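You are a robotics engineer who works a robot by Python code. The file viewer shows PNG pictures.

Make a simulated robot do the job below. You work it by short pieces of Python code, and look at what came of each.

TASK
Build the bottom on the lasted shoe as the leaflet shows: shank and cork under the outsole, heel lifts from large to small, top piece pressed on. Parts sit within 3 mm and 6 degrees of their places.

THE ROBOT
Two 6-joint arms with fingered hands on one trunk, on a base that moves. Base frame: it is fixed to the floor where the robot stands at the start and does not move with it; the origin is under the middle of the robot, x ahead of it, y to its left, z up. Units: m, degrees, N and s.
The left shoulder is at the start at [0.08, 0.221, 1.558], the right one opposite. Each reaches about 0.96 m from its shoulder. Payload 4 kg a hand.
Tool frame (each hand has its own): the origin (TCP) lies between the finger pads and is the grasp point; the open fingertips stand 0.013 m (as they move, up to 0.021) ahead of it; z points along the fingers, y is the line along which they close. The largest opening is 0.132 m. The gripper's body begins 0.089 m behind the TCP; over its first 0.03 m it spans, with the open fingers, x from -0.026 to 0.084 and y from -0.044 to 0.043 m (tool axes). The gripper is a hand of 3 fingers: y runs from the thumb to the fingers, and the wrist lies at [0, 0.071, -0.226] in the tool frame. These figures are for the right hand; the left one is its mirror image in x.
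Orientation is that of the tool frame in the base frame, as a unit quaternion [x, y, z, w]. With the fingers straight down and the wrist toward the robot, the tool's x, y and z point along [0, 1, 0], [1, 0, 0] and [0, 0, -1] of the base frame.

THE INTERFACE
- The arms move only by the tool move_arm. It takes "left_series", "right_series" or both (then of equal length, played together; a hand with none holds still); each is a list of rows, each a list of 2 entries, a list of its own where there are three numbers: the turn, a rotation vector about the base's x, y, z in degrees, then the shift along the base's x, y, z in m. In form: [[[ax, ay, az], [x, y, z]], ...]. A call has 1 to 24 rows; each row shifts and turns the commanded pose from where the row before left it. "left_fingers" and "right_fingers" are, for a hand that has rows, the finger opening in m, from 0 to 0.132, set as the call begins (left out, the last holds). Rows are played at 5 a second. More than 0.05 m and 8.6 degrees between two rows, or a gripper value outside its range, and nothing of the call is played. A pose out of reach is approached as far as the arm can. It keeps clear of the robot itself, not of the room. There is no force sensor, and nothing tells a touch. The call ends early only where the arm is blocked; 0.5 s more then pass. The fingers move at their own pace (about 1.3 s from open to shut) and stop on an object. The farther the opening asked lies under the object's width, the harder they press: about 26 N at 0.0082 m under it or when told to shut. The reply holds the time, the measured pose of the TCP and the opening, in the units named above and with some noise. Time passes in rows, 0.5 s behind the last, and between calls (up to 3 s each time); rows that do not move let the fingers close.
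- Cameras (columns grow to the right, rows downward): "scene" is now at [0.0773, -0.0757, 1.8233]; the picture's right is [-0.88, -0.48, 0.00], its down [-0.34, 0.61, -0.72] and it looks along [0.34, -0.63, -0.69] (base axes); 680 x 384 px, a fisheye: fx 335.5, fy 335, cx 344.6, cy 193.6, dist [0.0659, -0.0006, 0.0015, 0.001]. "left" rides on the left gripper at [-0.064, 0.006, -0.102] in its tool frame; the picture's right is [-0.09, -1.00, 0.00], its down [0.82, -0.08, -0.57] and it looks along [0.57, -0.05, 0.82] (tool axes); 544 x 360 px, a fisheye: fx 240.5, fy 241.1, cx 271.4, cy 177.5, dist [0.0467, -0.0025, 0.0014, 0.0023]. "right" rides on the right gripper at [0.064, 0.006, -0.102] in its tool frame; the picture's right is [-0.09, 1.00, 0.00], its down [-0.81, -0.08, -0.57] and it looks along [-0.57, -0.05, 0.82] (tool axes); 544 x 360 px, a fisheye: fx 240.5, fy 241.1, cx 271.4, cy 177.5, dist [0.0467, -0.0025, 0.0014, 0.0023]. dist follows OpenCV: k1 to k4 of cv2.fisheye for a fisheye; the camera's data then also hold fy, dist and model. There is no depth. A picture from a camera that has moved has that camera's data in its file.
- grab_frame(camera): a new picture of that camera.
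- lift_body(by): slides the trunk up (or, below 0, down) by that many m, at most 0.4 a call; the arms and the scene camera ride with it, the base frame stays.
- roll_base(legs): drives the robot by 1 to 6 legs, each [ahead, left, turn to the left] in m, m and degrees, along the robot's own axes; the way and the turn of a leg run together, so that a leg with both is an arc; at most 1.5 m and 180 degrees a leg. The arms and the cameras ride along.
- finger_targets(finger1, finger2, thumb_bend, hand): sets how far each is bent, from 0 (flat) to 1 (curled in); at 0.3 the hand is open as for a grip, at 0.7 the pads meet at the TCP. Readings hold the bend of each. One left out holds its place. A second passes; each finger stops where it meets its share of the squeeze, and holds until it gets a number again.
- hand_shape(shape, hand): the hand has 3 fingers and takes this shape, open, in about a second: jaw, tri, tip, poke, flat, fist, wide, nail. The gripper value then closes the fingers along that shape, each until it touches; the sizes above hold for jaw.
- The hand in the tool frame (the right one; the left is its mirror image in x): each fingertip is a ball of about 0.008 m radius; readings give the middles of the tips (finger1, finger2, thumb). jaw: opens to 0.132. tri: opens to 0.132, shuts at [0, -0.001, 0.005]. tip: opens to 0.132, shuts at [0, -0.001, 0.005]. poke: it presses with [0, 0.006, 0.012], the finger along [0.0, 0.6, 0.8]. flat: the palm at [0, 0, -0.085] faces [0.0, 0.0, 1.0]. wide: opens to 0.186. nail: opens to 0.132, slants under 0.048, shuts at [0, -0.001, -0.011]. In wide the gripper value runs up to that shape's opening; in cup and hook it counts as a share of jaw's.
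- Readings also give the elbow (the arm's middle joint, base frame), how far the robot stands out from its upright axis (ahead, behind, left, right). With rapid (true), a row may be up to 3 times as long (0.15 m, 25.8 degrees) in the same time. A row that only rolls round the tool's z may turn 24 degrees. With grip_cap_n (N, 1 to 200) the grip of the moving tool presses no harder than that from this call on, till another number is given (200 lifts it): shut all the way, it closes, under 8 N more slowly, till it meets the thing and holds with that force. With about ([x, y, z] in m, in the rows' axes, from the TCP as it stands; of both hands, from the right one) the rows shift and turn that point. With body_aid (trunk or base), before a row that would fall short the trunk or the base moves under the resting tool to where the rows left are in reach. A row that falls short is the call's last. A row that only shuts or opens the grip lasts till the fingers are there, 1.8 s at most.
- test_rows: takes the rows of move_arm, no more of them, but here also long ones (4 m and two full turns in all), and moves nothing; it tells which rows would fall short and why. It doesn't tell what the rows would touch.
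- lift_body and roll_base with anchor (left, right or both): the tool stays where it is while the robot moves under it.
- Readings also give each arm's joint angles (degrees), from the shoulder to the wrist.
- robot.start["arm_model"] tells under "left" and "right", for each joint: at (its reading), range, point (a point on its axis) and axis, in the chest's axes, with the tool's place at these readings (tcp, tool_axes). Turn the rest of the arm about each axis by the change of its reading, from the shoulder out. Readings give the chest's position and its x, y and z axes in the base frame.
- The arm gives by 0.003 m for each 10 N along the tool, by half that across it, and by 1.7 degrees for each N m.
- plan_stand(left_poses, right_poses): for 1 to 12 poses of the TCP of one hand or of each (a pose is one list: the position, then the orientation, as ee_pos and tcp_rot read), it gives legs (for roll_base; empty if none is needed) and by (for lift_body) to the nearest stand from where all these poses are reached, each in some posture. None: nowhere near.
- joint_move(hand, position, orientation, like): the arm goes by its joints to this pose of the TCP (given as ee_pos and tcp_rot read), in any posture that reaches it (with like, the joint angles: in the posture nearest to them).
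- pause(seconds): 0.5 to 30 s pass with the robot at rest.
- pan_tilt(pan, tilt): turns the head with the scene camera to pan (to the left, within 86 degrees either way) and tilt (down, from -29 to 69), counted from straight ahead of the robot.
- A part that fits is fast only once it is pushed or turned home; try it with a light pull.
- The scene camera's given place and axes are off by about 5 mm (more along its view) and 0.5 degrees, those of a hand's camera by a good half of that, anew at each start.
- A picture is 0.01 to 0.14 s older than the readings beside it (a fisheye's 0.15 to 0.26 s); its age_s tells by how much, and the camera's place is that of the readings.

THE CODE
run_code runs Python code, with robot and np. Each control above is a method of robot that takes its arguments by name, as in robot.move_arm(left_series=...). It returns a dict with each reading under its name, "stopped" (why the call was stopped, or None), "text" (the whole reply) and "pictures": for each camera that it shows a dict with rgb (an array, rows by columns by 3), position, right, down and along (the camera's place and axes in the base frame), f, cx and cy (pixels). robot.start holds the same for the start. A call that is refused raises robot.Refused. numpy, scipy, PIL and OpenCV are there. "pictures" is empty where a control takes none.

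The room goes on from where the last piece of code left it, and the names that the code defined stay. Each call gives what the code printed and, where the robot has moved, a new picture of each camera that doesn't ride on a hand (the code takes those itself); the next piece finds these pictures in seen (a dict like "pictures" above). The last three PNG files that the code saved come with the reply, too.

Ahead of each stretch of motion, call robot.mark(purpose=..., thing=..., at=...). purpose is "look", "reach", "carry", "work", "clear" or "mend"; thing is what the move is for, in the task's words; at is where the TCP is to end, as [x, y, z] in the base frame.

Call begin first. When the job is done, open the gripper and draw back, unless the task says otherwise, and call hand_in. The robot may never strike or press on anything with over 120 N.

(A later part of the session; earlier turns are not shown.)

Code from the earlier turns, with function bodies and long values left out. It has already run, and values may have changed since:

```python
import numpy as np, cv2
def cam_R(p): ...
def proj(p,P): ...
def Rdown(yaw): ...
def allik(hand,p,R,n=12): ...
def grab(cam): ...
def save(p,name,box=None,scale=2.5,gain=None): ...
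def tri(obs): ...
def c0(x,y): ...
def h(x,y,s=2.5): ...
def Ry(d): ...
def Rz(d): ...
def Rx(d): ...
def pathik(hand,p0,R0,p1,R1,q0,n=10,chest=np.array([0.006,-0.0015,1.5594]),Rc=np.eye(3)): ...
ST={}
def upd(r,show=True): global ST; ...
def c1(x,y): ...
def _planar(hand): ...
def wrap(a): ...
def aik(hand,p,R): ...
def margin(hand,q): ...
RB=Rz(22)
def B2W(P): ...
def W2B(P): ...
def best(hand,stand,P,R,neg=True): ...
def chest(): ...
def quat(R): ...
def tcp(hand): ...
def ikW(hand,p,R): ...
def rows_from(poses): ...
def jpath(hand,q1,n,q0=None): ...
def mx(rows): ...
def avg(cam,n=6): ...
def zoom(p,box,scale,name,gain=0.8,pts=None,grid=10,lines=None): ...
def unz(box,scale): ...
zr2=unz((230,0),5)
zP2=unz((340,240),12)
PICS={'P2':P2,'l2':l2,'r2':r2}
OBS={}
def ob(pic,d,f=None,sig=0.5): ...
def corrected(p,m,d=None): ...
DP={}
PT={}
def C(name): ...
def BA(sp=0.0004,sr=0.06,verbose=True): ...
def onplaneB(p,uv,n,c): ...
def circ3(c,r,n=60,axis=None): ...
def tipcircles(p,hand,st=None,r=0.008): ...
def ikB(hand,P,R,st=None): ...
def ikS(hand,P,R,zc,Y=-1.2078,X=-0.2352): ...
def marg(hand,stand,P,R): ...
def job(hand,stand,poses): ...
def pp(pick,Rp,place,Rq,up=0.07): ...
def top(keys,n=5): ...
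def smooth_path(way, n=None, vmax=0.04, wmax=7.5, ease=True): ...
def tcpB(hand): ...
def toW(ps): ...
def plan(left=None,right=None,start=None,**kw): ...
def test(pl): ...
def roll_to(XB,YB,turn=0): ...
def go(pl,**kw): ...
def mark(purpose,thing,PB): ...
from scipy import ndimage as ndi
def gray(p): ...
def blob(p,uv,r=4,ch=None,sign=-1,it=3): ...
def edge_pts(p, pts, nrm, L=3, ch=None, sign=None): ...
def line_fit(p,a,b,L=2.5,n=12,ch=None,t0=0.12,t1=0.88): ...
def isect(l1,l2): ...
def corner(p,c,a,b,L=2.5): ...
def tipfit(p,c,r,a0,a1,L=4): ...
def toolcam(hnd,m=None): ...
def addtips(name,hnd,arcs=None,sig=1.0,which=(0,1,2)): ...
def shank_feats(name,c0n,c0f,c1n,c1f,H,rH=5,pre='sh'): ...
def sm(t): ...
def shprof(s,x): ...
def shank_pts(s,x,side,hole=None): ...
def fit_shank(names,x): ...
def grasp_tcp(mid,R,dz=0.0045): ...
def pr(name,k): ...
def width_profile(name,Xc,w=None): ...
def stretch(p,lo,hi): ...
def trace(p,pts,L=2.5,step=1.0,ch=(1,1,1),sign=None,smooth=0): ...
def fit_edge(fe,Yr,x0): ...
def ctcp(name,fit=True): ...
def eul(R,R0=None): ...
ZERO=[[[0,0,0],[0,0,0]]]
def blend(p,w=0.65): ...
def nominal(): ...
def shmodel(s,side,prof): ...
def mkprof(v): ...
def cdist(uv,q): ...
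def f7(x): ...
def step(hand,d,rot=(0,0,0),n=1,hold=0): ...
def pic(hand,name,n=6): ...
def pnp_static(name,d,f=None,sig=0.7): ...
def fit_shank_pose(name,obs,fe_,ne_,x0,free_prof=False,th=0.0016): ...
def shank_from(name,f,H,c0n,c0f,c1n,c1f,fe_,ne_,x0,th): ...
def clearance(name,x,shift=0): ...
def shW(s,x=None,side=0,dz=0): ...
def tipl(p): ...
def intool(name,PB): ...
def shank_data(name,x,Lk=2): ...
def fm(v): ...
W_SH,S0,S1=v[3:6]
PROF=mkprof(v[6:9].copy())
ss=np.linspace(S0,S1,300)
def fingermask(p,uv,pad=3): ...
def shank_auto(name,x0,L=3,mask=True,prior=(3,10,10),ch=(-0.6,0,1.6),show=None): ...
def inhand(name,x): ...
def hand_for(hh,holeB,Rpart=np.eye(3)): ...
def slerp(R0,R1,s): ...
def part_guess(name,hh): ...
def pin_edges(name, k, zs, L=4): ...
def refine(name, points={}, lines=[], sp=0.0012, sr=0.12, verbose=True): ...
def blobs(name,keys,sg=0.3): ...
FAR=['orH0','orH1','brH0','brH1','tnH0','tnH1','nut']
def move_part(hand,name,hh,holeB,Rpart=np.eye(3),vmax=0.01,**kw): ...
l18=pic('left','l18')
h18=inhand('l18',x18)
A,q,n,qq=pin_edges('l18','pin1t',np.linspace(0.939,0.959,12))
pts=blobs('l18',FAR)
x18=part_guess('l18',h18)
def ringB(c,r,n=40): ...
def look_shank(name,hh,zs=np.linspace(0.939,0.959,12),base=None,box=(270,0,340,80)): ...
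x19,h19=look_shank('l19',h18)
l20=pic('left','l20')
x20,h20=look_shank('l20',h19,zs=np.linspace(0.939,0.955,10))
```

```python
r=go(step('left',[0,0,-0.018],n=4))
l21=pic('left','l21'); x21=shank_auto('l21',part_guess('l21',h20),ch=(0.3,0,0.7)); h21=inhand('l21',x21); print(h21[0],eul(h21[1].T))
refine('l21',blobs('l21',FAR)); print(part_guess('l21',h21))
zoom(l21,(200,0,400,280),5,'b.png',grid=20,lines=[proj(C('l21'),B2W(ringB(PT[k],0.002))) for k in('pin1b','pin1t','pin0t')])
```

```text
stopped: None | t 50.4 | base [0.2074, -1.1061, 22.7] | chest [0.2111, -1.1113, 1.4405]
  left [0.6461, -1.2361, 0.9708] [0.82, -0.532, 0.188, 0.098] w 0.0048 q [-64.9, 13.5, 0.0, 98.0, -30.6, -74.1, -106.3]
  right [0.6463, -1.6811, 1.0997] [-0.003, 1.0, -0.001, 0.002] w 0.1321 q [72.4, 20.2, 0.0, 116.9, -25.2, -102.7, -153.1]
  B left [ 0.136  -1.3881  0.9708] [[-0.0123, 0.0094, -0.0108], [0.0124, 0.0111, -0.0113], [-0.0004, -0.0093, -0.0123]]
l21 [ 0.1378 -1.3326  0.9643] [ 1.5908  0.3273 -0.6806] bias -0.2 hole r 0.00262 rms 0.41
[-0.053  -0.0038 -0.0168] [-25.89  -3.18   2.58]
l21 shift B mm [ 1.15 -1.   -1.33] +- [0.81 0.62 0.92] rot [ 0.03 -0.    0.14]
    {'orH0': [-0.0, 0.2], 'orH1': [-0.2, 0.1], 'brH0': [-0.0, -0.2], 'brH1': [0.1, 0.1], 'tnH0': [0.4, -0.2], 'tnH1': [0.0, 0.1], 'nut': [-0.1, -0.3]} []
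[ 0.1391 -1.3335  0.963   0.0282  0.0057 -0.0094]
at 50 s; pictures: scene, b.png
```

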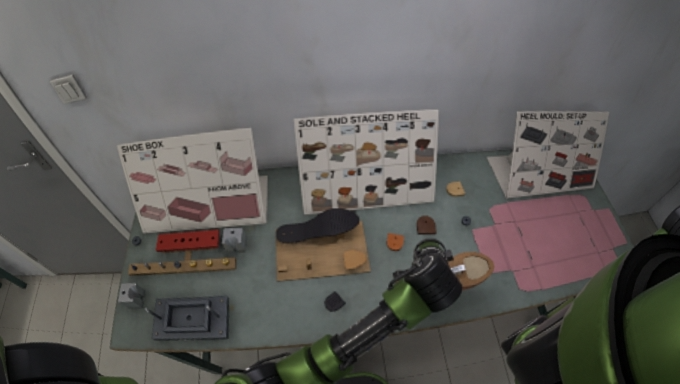

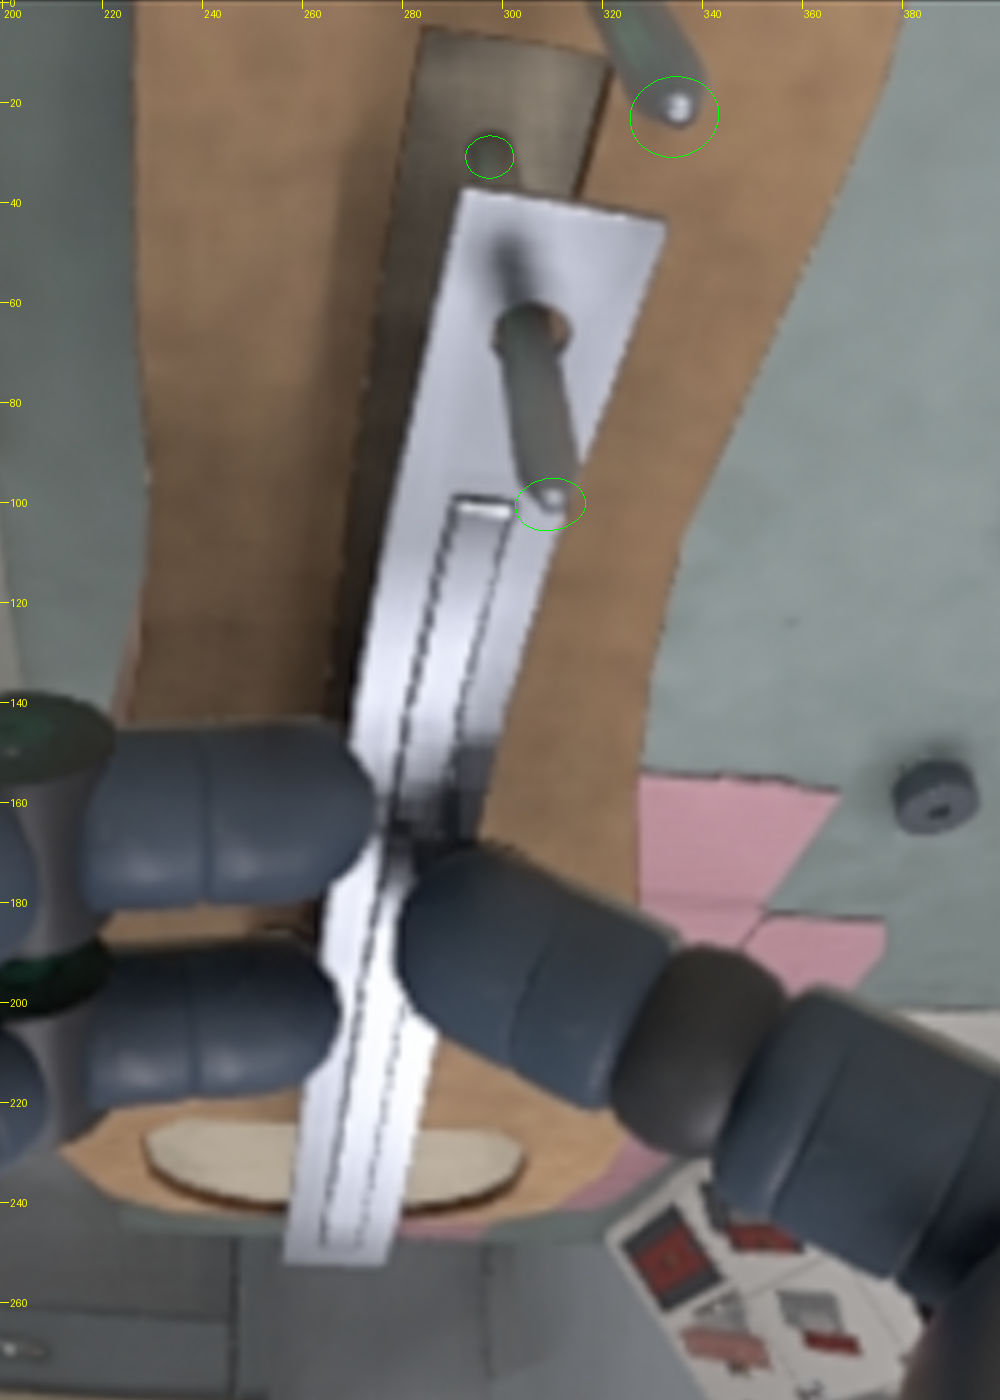

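```python
z21=unz((200,0),5)
def addblobs(name,keys=FAR):
    for k,(uv,sg) in blobs(name,keys).items(): OBS[(name,k)]=(uv,sg)
for nm in('l18','l19','l20','l21'): addblobs(nm)
ob('l18',dict(pin1b=(295.6,6.3,.5))); ob('l19',dict(pin1b=(296.4,9.3,.5))); ob('l20',dict(pin1b=(295.2,12.5,.5),pin1t=tuple(blob(l20,(305.2,61),2.5,sign=1))+(.3,)))
ob('l21',dict(pin1t=tuple(blob(l21,z21(552,496),3,sign=1))+(.4,),pin0t=tuple(blob(l21,z21(677,106),4,sign=1))+(.4,)))
ob('l21',dict(pin1b=(490,153,.6),sl0f=(615,57,1),sl0n=(421,25,.7),pink=(840,792,.6)),z21)
ob('P2',dict(sl0n=(336,570,.8)),zP2); ob('r3',dict(sl0n=(1203,207,1)),zr2); ob('r2',dict(sl0n=(1372,438,1)),zr2)
BA(sp=0.0008,sr=0.1,verbose=['pin0t','pin1t','pin0b','pin1b','sl0f','sl0n','sl1n','sl1f','cvA','cvB','brH0','nut'])
print({k:(np.round(RB.T@cam_R(PICS[k])@v[:3]*1000,1).tolist(),np.degrees(RB.T@cam_R(PICS[k])@v[3:]).round(2).tolist()) for k,v in DP.items()})
def groove(s,side,hw=0.0075,dz=0): s=np.atleast_1d(s); return np.c_[np.full(len(s),PT['pin1t'][0]+side*hw),PT['pin1t'][1]-s,PT['pin0b'][2]+dz+PROF(s)]
for nm,box,fn in(('l16',(165,30,235,140),'a.png'),('l18',(245,0,330,150),'b.png'),('r3',(390,0,490,70),'c.png')):
    zoom(PICS[nm],box,9,fn,lines=[proj(C(nm),B2W(groove(ss,sd))) for sd in(-1,1)])
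x21=part_guess('l21',h21); print(x21[:3],np.degrees(x21[3:]))
```

```text
cost 114.70114042761143 dof 312
scene mm [4.4 2.5 7.2] deg [-0.38  0.51 -0.68] +- [3.  3.2 2.2] [0.21 0.2  0.16]
left mm [-2.9 -3.3  1.8] deg [-0.01 -0.05  0.01] +- [0.3 0.3 0.4] [0.12 0.11 0.07]
right mm [ 2.7  1.1 -2. ] deg [ 0.11 -0.09  0.26] +- [1.8 1.5 1.3] [0.17 0.18 0.15]
brH0    [ 0.3735 -1.4468  0.8091] +- [1.  0.9 1.1] {'P2': 0.5, 'l16': 0.1, 'l18': 0.0, 'l19': 0.1, 'l20': 0.1, 'l21': 0.1, 'r2': 0.1, 'r3': 0.1}
cvA     [ 0.156  -1.5122  0.9719] +- [1.1 1.8 3.2] {'P2': 0.7, 'r2': 0.2}
cvB     [ 0.1337 -1.5122  0.9705] +- [1.1 1.8 3.1] {'P2': 0.2, 'r2': 0.1}
nut     [ 0.3595 -1.579   0.8144] +- [1.2 1.2 1.3] {'P2': 0.4, 'l16': 0.2, 'l18': 0.1, 'l19': 0.3, 'l2': 0.8, 'l20': 0.1, 'l21': 0.2, 'r2': 0.1, 'r3': 0.1}
pin0b   [ 0.1387 -1.3088  0.938 ] +- [0.4 0.6 1.4] {'P2': 0.3, 'l16': 0.1}
pin0t   [ 0.1387 -1.3088  0.9801] +- [0.4 0.6 0.7] {'P2': 0.8, 'l16': 0.4, 'l21': 0.1, 'r2': 0.3, 'r3': 1.0}
pin1b   [ 0.1386 -1.3328  0.935 ] +- [0.4 0.6 0.9] {'P2': 0.6, 'l16': 0.0, 'l18': 0.1, 'l19': 0.2, 'l20': 0.0, 'l21': 0.3, 'r2': 0.3, 'r3': 0.2}
pin1t   [ 0.1387 -1.3328  0.9801] +- [0.4 0.6 0.6] {'P2': 0.9, 'l16': 0.1, 'l20': 0.0, 'l21': 0.0, 'r2': 0.8, 'r3': 0.2}
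sl0f    [ 0.1461 -1.3217  0.9378] +- [0.5 0.7 1.1] {'P2': 0.3, 'l16': 0.5, 'l21': 0.6, 'r2': 0.1, 'r3': 0.6}
sl0n    [ 0.1309 -1.3215  0.938 ] +- [0.5 0.7 1.3] {'P2': 0.3, 'l21': 0.2, 'r2': 0.5, 'r3': 0.9}
sl1f    [ 0.145  -1.4394  0.9739] +- [1.  1.6 2. ] {'P2': 0.5, 'r2': 0.2}
sl1n    [ 0.1313 -1.4373  0.9725] +- [1.  1.5 2. ] {'P2': 0.0, 'r2': 0.0}
{'P2': ([0.0, -0.1, -0.2], [-0.03, 0.02, 0.01]), 'l2': ([-0.2, 0.1, 0.1], [-0.03, 0.01, 0.01]), 'r2': ([-0.3, -0.1, -0.2], [-0.02, 0.03, -0.01]), 'l3': ([0.6, 1.0, -0.1], [0.08, -0.05, 0.06]), 'l4': ([-0.4, -0.5, 0.1], [-0.02, 0.01, 0.04]), 'r3': ([0.2, 0.3, 0.3], [0.03, -0.01, -0.01]), 'l5': ([-0.2, -0.4, -0.3], [0.01, -0.01, -0.04]), 'l6': ([-0.1, 0.1, 1.0], [-0.02, -0.0, 0.0]), 'l7': ([0.2, 0.1, 0.5], [-0.02, -0.01, 0.0]), 'l16': ([-0.1, 0.6, -0.1], [-0.01, -0.04, -0.14]), 'l17': ([1.3, 0.1, 0.6], [-0.07, -0.17, 0.18]), 'l18': ([0.1, -0.0, -0.4], [0.0, 0.03, 0.04]), 'l19': ([-0.4, -1.0, -0.1], [-0.01, 0.04, -0.01]), 'l20': ([-0.3, 0.1, 0.6], [-0.01, -0.06, 0.02]), 'l21': ([1.0, -0.1, -0.6], [0.05, 0.02, 0.05])}
[ 0.1389 -1.3327  0.9637] [ 1.6378  0.3448 -0.6325]
at 50 s; pictures: a.png, b.png, c.png
```

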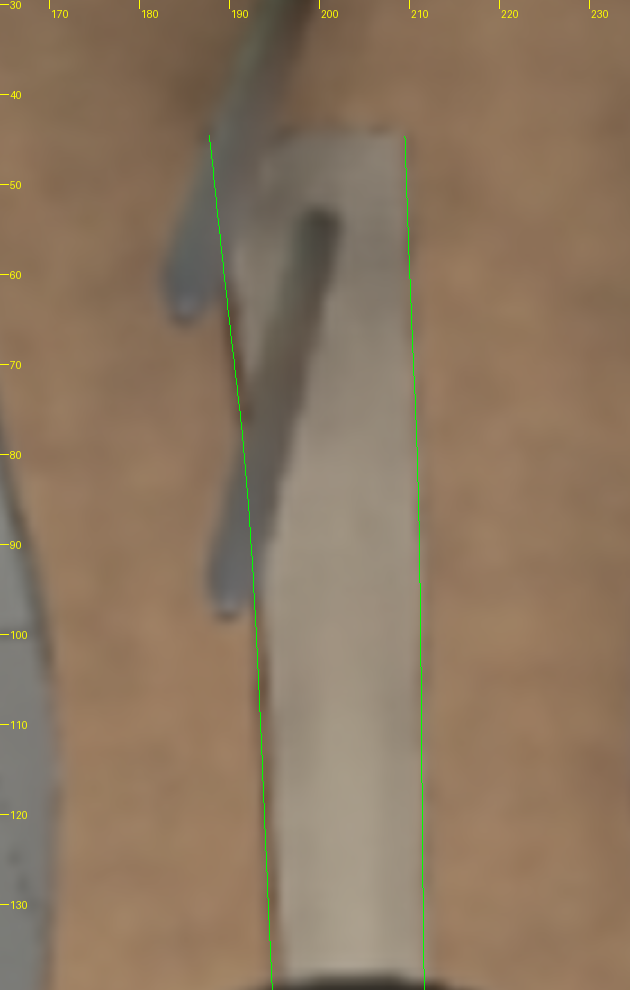

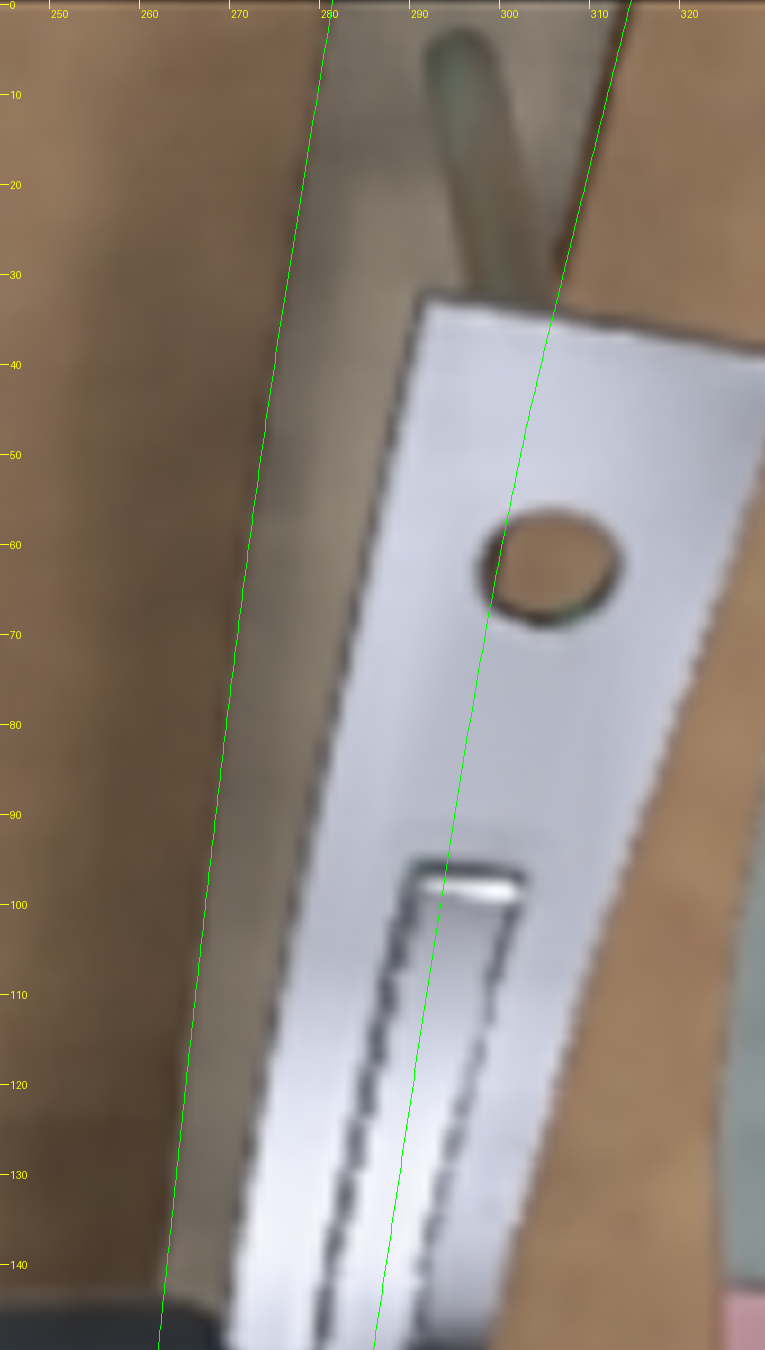

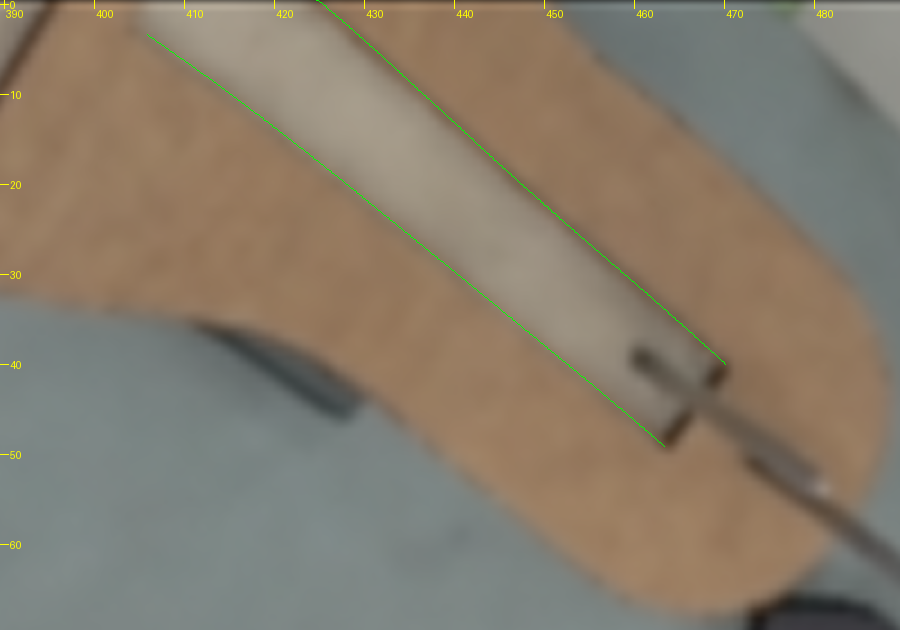

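```python
hmid=((h21[0]+h20[0])/2,slerp(h20[1],h21[1],0.6))
r=move_part('left','l21',hmid,[0.1387,-1.3328,0.9420],vmax=0.006)
l22=pic('left','l22'); x22=shank_auto('l22',part_guess('l22',h21),ch=(0.3,0,0.7)); h22=inhand('l22',x22); print(h22[0],eul(h22[1].T))
pts=blobs('l22',FAR)
refine('l22',pts)
zoom(l22,(200,0,400,280),5,'b.png',grid=20,pts=[pr('l22',k) for k in('pin1t','pin0t')],lines=[proj(C('l22'),B2W(groove(ss,sd))) for sd in(-1,1)])
x22=part_guess('l22',h22); print(x22[:3],np.degrees(x22[3:]))
```

```text
delta mm [  0.2  -0.1 -19.4] rot [-1.21 -0.35  0.54]
left rows 4 max [0.456 0.006] min margin 41.6 end q [ -64.   12.    0.   95.  -32.  -70. -103.]
stopped: None | t 51.6 | base [0.2073, -1.106, 22.7] | chest [0.2114, -1.1107, 1.4402]
  left [0.648, -1.2349, 0.952] [0.82, -0.528, 0.197, 0.101] w 0.0048 q [-65.1, 12.2, 0.0, 96.0, -31.6, -70.8, -103.3]
  right [0.6463, -1.6809, 1.0998] [-0.003, 1.0, -0.002, 0.002] w 0.1321 q [72.4, 20.2, 0.0, 116.8, -25.2, -102.7, -153.1]
  B left [ 0.1382 -1.3877  0.952 ] [[-0.0123, 0.0094, -0.0108], [0.0124, 0.0111, -0.0113], [-0.0004, -0.0093, -0.0123]]
l22 [ 0.1398 -1.3327  0.9442] [-0.0913  0.2474 -0.8183] bias -0.11 hole r 0.00269 rms 0.51
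[-0.0528 -0.0044 -0.0165] [-25.33  -3.52   3.16]
l22 shift B mm [-0.23 -0.06  1.29] +- [0.73 0.57 0.89] rot [-0.1  -0.07  0.06]
    {'orH0': [0.0, -0.1], 'orH1': [-0.0, -0.0], 'brH0': [-0.0, 0.1], 'brH1': [-0.1, 0.1], 'tnH0': [0.1, -0.0], 'tnH1': [0.1, 0.0], 'nut': [-0.1, 0.1]} []
[ 0.1397 -1.3329  0.9456] [-0.1898  0.175  -0.7554]
at 52 s; pictures: scene, b.png
```

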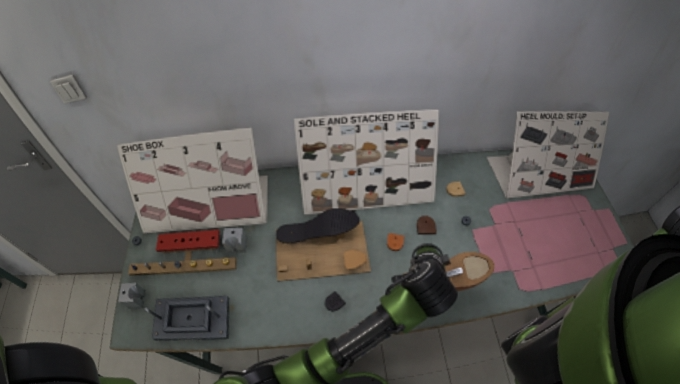

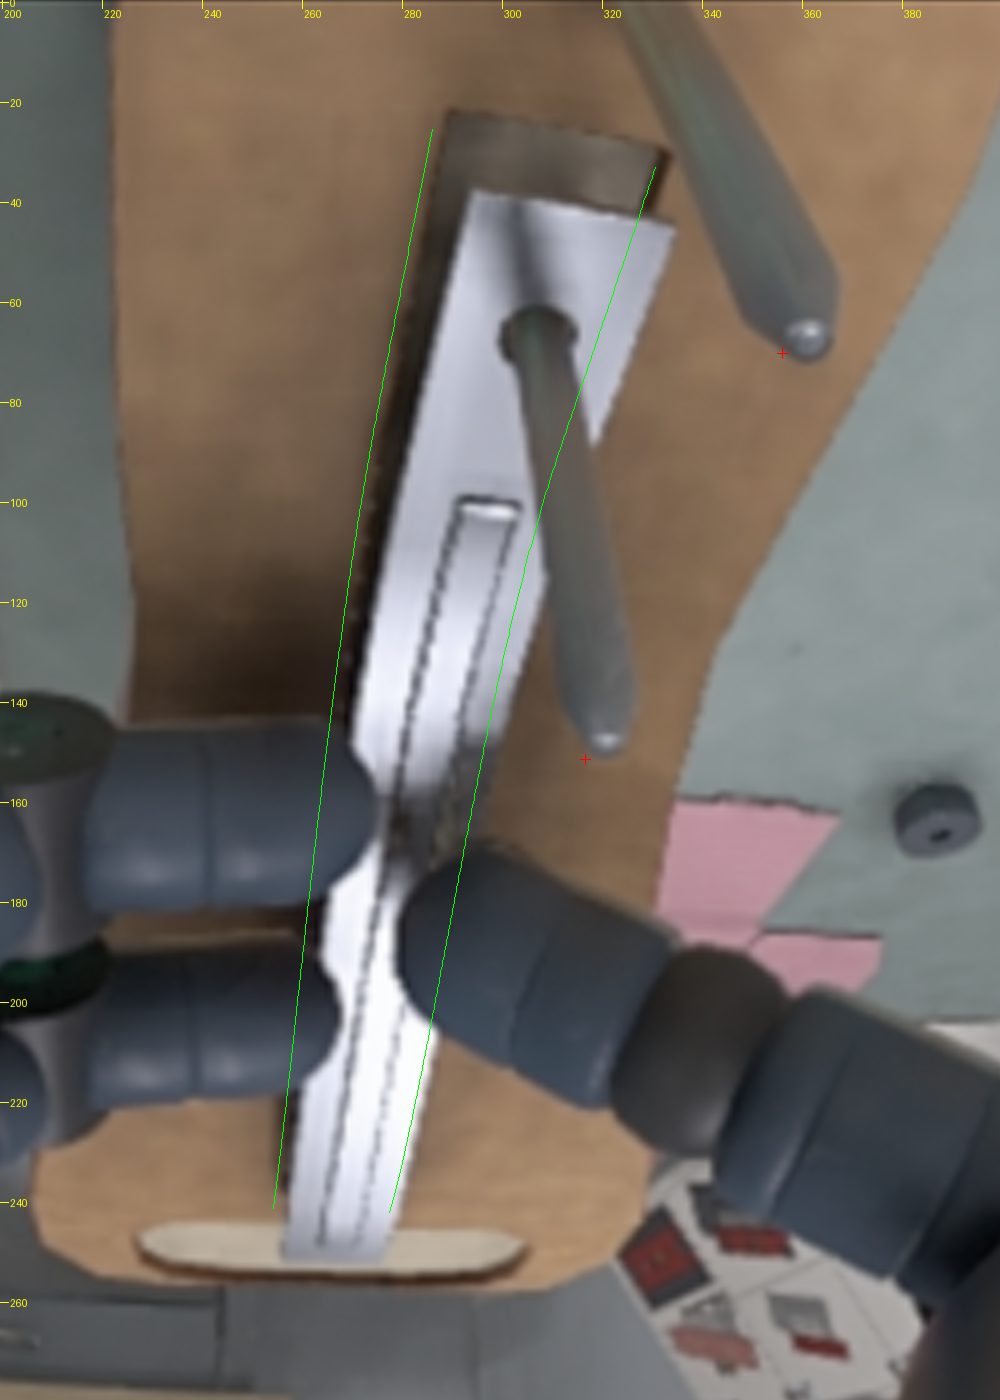

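```python
pts['pin1t']=(blob(l22,z21(606,741),3.5,sign=1),0.4); pts['pin0t']=(blob(l22,z21(808,334),5,sign=1),0.5)
pts['sl0n']=(np.array(z21(447,107)),0.8); pts['sl0f']=(np.array(z21(673,149)),0.8)
refine('l22',pts); x22=part_guess('l22',h22); print(x22[:3],np.degrees(x22[3:])); print(shW([0,0.05,S1],x22),groove([0,0.05,S1],0))
for k,(uv,sg) in pts.items(): OBS[('l22',k)]=(uv,sg)
zoom(l22,(200,0,400,280),5,'b.png',grid=20,pts=[pr('l22',k) for k in('pin1t','pin0t')],lines=[proj(C('l22'),B2W(groove(ss,sd))) for sd in(-1,1)])
```

```text
l22 shift B mm [-1.39 -0.7   2.33] +- [0.11 0.18 0.21] rot [ 0.05 -0.09  0.17]
    {'orH0': [0.1, -0.0], 'orH1': [-0.0, -0.0], 'brH0': [0.0, 0.0], 'brH1': [0.0, -0.0], 'tnH0': [0.1, -0.0], 'tnH1': [0.1, 0.1], 'nut': [0.0, 0.0], 'pin1t': [-0.0, -0.0], 'pin0t': [-0.0, 0.2], 'sl0n': [0.2, -0.5], 'sl0f': [-0.6, -0.3]} []
[ 0.1386 -1.3333  0.9466] [-0.0418  0.1571 -0.6468]
[[ 0.1386 -1.3333  0.9466]
 [ 0.1381 -1.3833  0.9565]
 [ 0.1376 -1.439   0.9843]] [[ 0.1387 -1.3328  0.938 ]
 [ 0.1387 -1.3828  0.9479]
 [ 0.1387 -1.4384  0.9757]]
at 52 s; pictures: b.png
```

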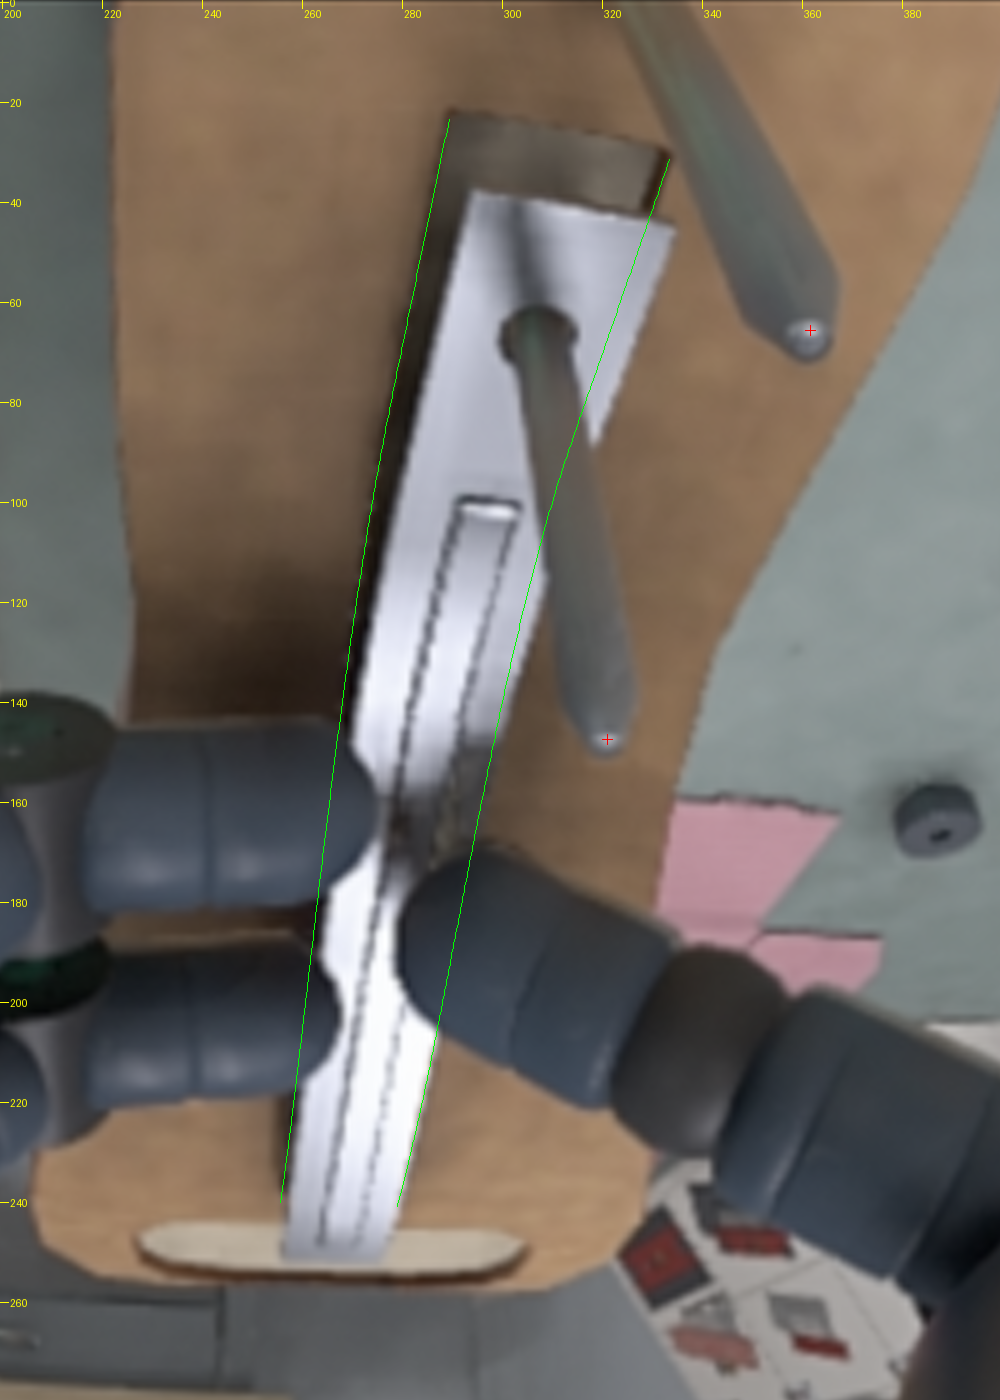

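```python
r=move_part('left','l22',h22,[0.1387,-1.3329,0.9415],vmax=0.003)
l23=pic('left','l23')
def tips_pts(name,keys=('pin0t','pin1t'),w=9):
    p=PICS[name]; out={}
    for k in keys:
        uv=pr(name,k); dist=np.linalg.norm(B2W(PT[k])-p['position']); r_=max(2.2,0.001/dist*p['f'])
        if not(5<uv[1]<350): continue
        b=np.asarray(p['rgb'],float)[...,2]; g=ndi.gaussian_filter(b,r_/3)-ndi.gaussian_filter(b,r_); u,v=np.round(uv).astype(int)
        sub=g[max(v-w,0):v+w+1,u-w:u+w+1]; i,j=np.unravel_index(np.argmax(sub),sub.shape)
        out[k]=(blob(p,(u-w+j,max(v-w,0)+i),r_,sign=1),0.4)
    return out
pts=blobs('l23',FAR); pts.update(tips_pts('l23')); refine('l23',pts)
x23=shank_auto('l23',part_guess('l23',h22),ch=(0.3,0,0.7)); h23=inhand('l23',x23); print(h23[0],eul(h23[1].T)); print(shW([0,0.05,S1],x23))
zoom(l23,(200,0,400,280),5,'b.png',grid=20,pts=[pr('l23',k) for k in('pin1t','pin0t')],lines=[proj(C('l23'),B2W(groove(ss,sd))) for sd in(-1,1)])
```

```text
delta mm [ 0.7  0.4 -5.1] rot [ 0.04 -0.16  0.65]
left rows 2 max [0.333 0.003] min margin 42.2 end q [ -65.   12.    0.   95.  -32.  -70. -102.]
stopped: None | t 52.3 | base [0.2074, -1.1061, 22.7] | chest [0.211, -1.1108, 1.4403]
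  left [0.6485, -1.2348, 0.947] [0.821, -0.525, 0.201, 0.097] w 0.0052 q [-65.3, 12.0, 0.0, 95.4, -32.6, -70.1, -102.1]
  right [0.646, -1.6809, 1.1] [-0.003, 1.0, -0.002, 0.002] w 0.1321 q [72.4, 20.2, 0.0, 116.9, -25.2, -102.7, -153.1]
  B left [ 0.1387 -1.3878  0.947 ] [[-0.0125, 0.0107, -0.0124], [0.0124, 0.0111, -0.0113], [-0.0004, -0.0093, -0.0123]]
l23 shift B mm [-1.6   2.57  0.16] +- [0.27 0.44 0.46] rot [-0.16  0.06 -0.09]
    {'orH0': [-0.1, 1.1], 'orH1': [-0.1, 0.8], 'brH0': [-0.1, -0.0], 'brH1': [-0.2, 0.2], 'tnH0': [0.3, -0.6], 'tnH1': [0.2, -0.7], 'nut': [0.1, -0.4], 'pin0t': [0.2, -1.0], 'pin1t': [-0.2, 5.8]} []
l23 [ 0.1379 -1.3307  0.9394] [ 0.3242 -0.3427 -0.2382] bias -0.07 hole r 0.00269 rms 0.61
[-0.0527 -0.0045 -0.0167] [-26.03  -3.36   3.05]
[[ 0.1379 -1.3307  0.9394]
 [ 0.1377 -1.3808  0.949 ]
 [ 0.1373 -1.4366  0.9764]]
at 52 s; pictures: scene, b.png
```

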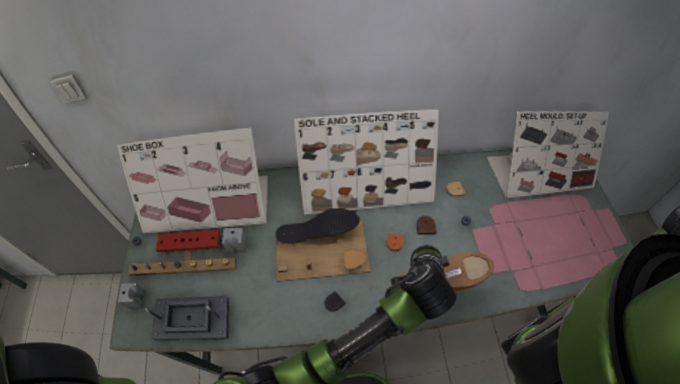

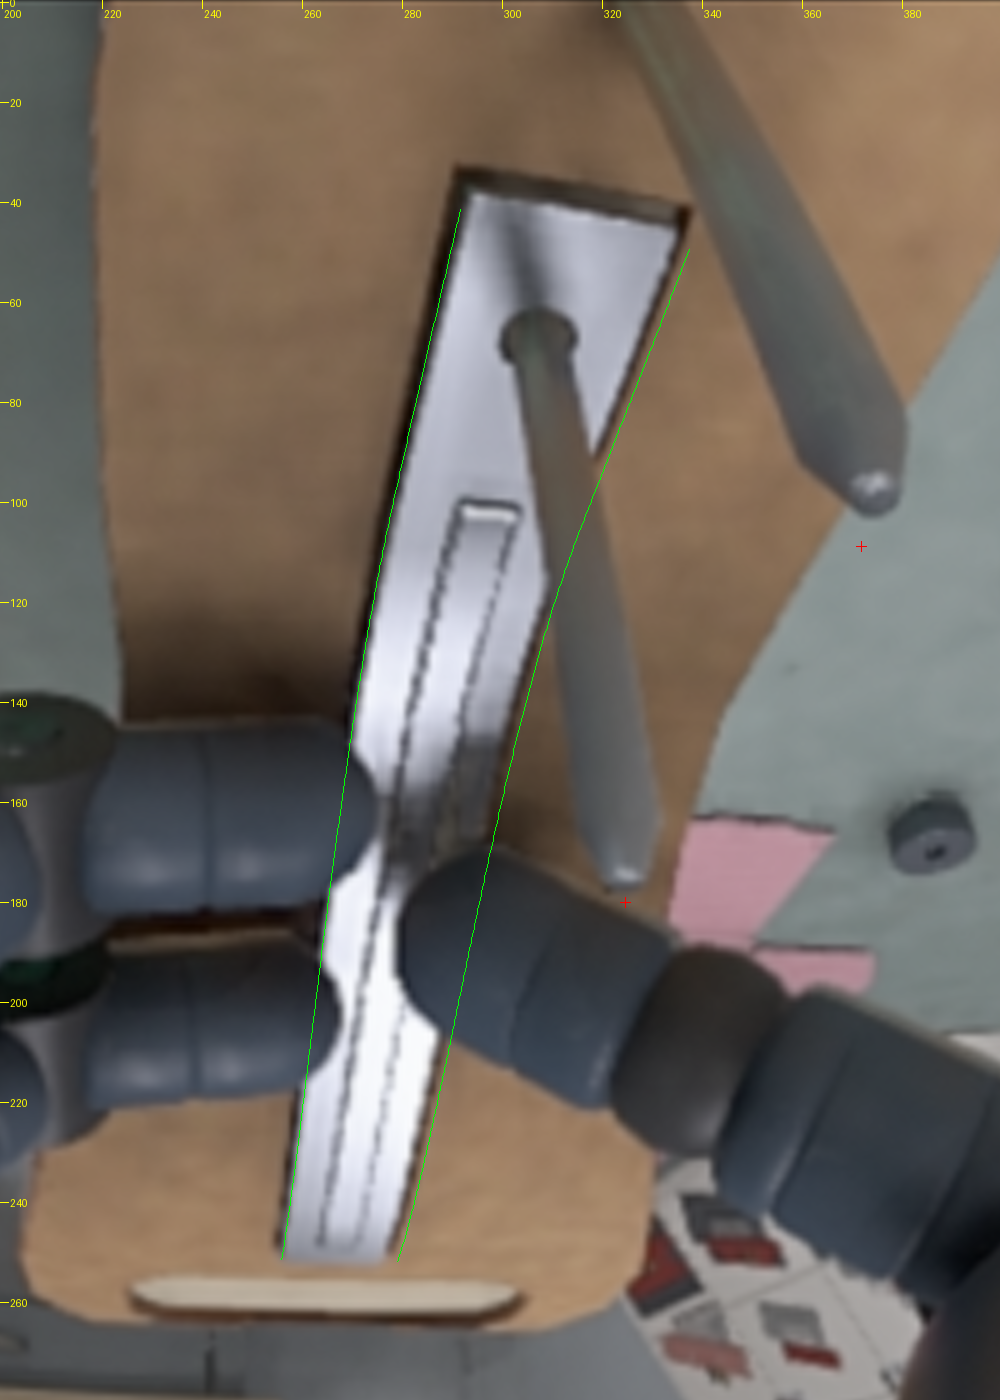

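```python
pts=blobs('l23',FAR); pts['pin1t']=(blob(l23,z21(626,874),3.5,sign=1),0.4); pts['pin0t']=(blob(l23,z21(872,484),5,sign=1),0.5); refine('l23',pts)
print(shW([0,0.05,S1],part_guess('l23',h23)))
mark('clear','shank',ctcp('l23')[0])
r=go(dict(left_series=ZERO),left_fingers=0.022)
l24=pic('left','l24'); DP['l24']=DP['l23']
zoom(l24,(200,0,400,280),5,'b.png',grid=20)
```

```text
l23 shift B mm [-0.91 -0.19  0.46] +- [0.13 0.19 0.18] rot [0.15 0.11 0.11]
    {'orH0': [0.1, 0.0], 'orH1': [0.1, -0.0], 'brH0': [-0.1, -0.1], 'brH1': [-0.1, 0.0], 'tnH0': [0.2, -0.1], 'tnH1': [0.0, -0.1], 'nut': [-0.1, 0.1], 'pin1t': [0.0, 0.1], 'pin0t': [-0.1, -0.0]} []
[[ 0.1387 -1.333   0.9394]
 [ 0.1386 -1.3831  0.9487]
 [ 0.1385 -1.4391  0.9759]]
stopped: None | t 53.8 | base [0.2074, -1.106, 22.7] | chest [0.2112, -1.1093, 1.4413]
  left [0.6472, -1.2338, 0.9478] [0.821, -0.525, 0.2, 0.097] w 0.024 q [-65.1, 12.0, 0.0, 95.5, -32.4, -70.2, -102.4]
  right [0.6462, -1.6805, 1.1] [-0.003, 1.0, -0.002, 0.002] w 0.1321 q [72.4, 20.2, 0.0, 116.8, -25.1, -102.6, -153.1]
  B left [ 0.1379 -1.3864  0.9478] [[-0.0125, 0.0198, -0.0107], [0.0117, 0.02, -0.0114], [-0.0002, -0.0203, -0.0119]]
at 54 s; pictures: scene, b.png
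```

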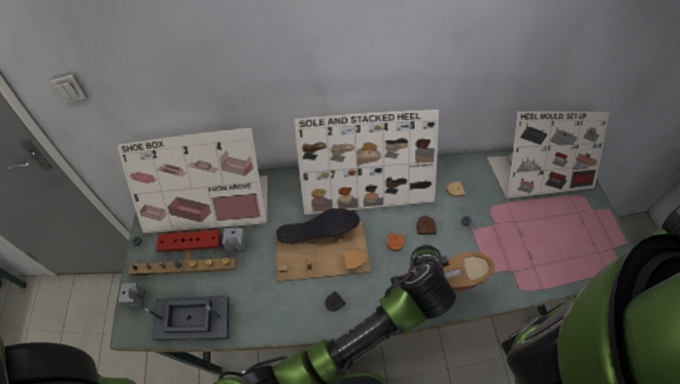

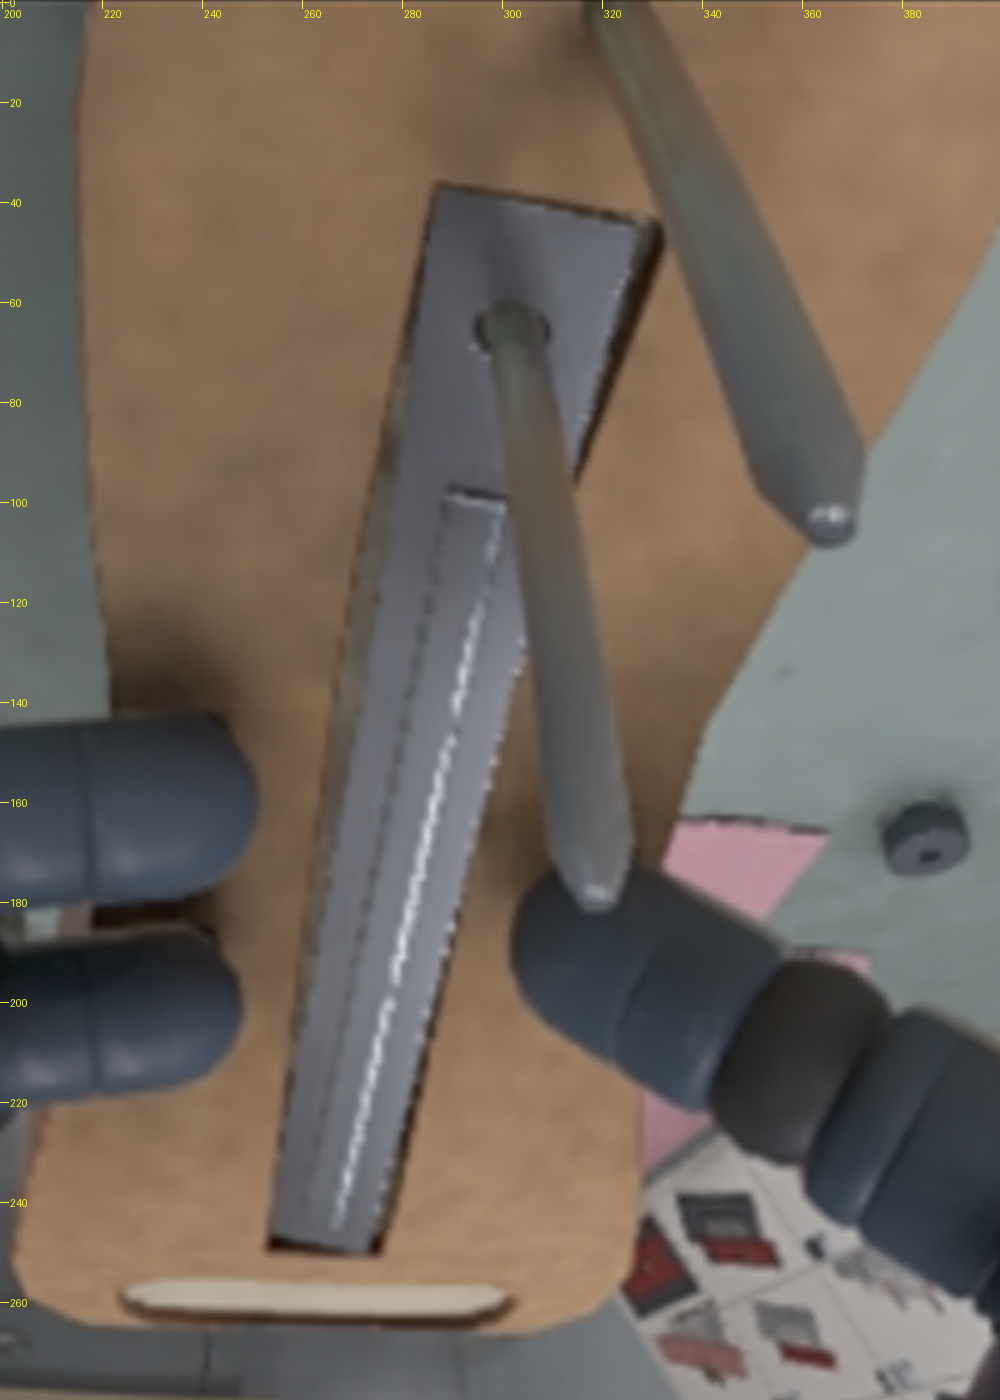

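```python
pts=blobs('l24',FAR); pts['pin1t']=(blob(l24,z21(598,893),3.5,sign=1),0.4); pts['pin0t']=(blob(l24,z21(830,516),5,sign=1),0.5); refine('l24',pts)
zoom(l24,(265,28,345,140),11,'a.png',gain=0.7); zoom(l24,(240,135,320,260),10,'b.png',gain=0.7)
```

```text
l24 shift B mm [-0.03 -0.72 -0.66] +- [0.14 0.22 0.19] rot [0.08 0.   0.14]
    {'orH0': [0.0, -0.1], 'orH1': [-0.0, -0.1], 'brH0': [0.1, -0.2], 'brH1': [0.2, -0.1], 'tnH0': [-0.2, 0.2], 'tnH1': [0.0, 0.1], 'nut': [0.2, -0.1], 'pin1t': [0.2, -0.0], 'pin0t': [-0.3, 0.1]} []
at 54 s; pictures: a.png, b.png
```

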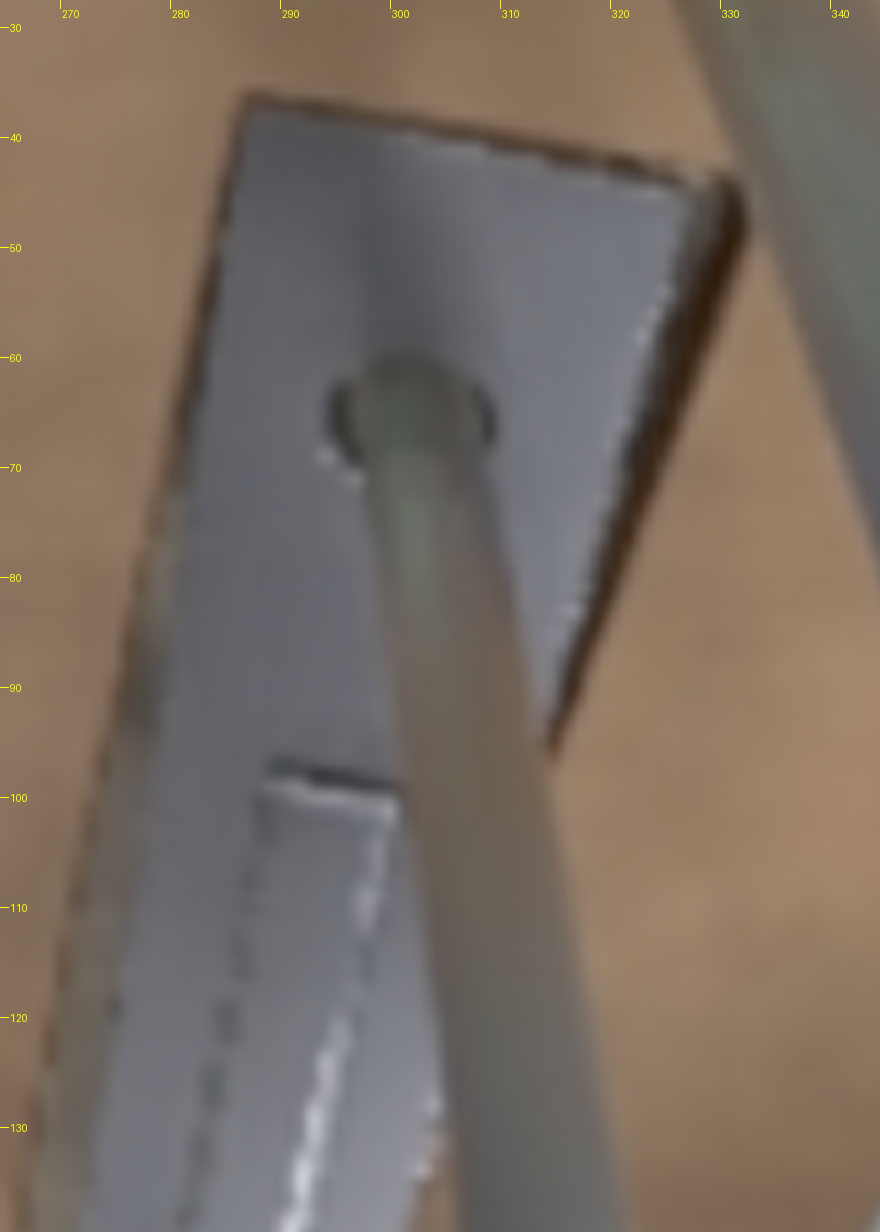

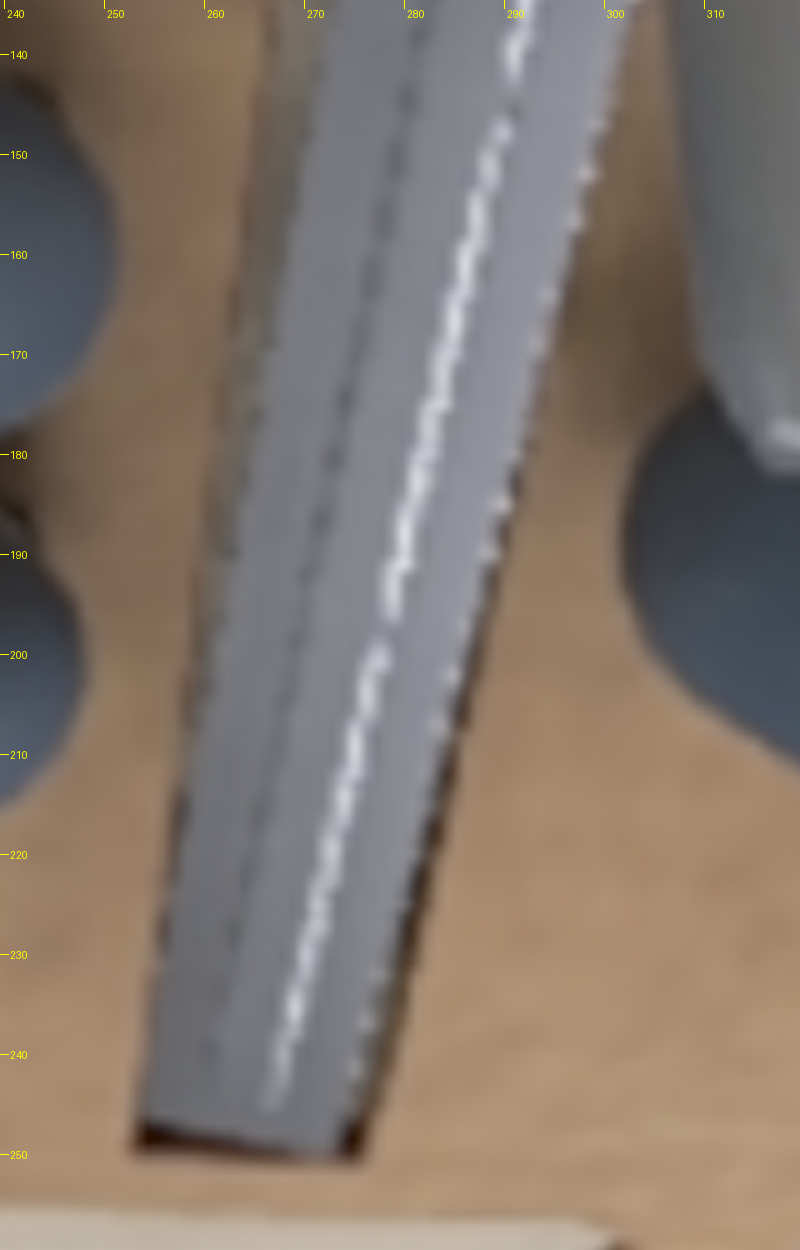

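```python
za=unz((265,28),11); zb=unz((240,135),10)
def edges_manual(name,segs,ch=(-1,0,1)):
    p=PICS[name]; return [np.vstack([trace(p,s,L=2.2,ch=ch,sign=None,smooth=0.7) for s in sg]) for sg in segs]
fq,nq=edges_manual('l24',[[[za(*a) for a in[(690,215),(630,410),(555,680)]],[za(*a) for a in[(438,1130),(410,1225)]]+[zb(*a) for a in[(590,180),(510,500),(440,780),(360,1090)]]],
   [[za(*a) for a in[(240,140),(200,400),(160,700),(115,1000)]]+[zb(*a) for a in[(300,100),(245,480),(195,800),(148,1090)]]]])
x24=fit_shank_pose('l24',[((0,0),za(411,415),0.5),((S0,1),za(700,188),1.0),((S1,-1),zb(143,1118),0.7),((S1,1),zb(335,1150),0.7)],fq,nq,np.r_[0.1387,-1.3328,0.938,0,-0.15,0],th=0)
s=np.array([S0,0,0.02,0.03,0.04,0.06,0.08,S1])
for sd in(-1,1): e=shW(s,x24,sd); print(sd,'X-centre mm',((e[:,0]-0.1387)*1000).round(1),'top over rim mm',((e[:,2]-0.938-PROF(-1.3328-e[:,1]))*1000).round(1))
P,R=ctcp('l24'); print([P+R@np.array(t) for t in ST['left_fingertips']])
```

```text
[ 0.1378 -1.3311  0.939 ] [  1.7711 -11.9778   4.0379] rms 0.37 sd [0.0001 0.0003 0.0005] [0.3597 0.5757 0.1742]
-1 X-centre mm [-8.  -7.2 -5.8 -5.5 -5.4 -6.  -6.8 -7.3] top over rim mm [-0.2 -0.4 -0.7 -0.8 -1.  -1.7 -2.6 -3.6]
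1 X-centre mm [4.8 5.5 6.9 7.3 7.3 6.8 6.  5.5] top over rim mm [ 2.6  2.3  2.   2.1  2.1  1.5  0.6 -0.6]
[array([ 0.1173, -1.372 ,  0.9499]), array([ 0.1179, -1.3935,  0.9609]), array([ 0.1576, -1.38  ,  0.9583])]
at 54 s; pictures: none, as the robot has not moved
```

```python
mark('mend','shank',ctcp('l24')[0]+[-0.0085,0,0])
r=go({'left_series':step('left',[-0.004,0,0],(0,3.6,-1.7),n=2)['left_series']+step('left',[-0.0045,0,0],n=3)['left_series']})
l25=pic('left','l25')
zoom(l25,(200,0,400,280),5,'b.png',grid=20,gain=0.7)
```

```text
stopped: None | t 55.4 | base [0.2074, -1.106, 22.7] | chest [0.2112, -1.1096, 1.4413]
  left [0.6403, -1.2359, 0.9478] [0.819, -0.53, 0.182, 0.123] w 0.0214 q [-64.3, 12.2, 0.0, 96.1, -28.0, -71.6, -104.8]
  right [0.6462, -1.6807, 1.1] [-0.003, 1.0, -0.002, 0.002] w 0.1321 q [72.4, 20.2, 0.0, 116.8, -25.1, -102.6, -153.1]
  B left [ 0.1307 -1.3858  0.9478] [[-0.0123, 0.0201, -0.01], [0.0123, 0.0185, -0.0103], [-0.0002, -0.0203, -0.0119]]
at 55 s; pictures: scene, b.png
```

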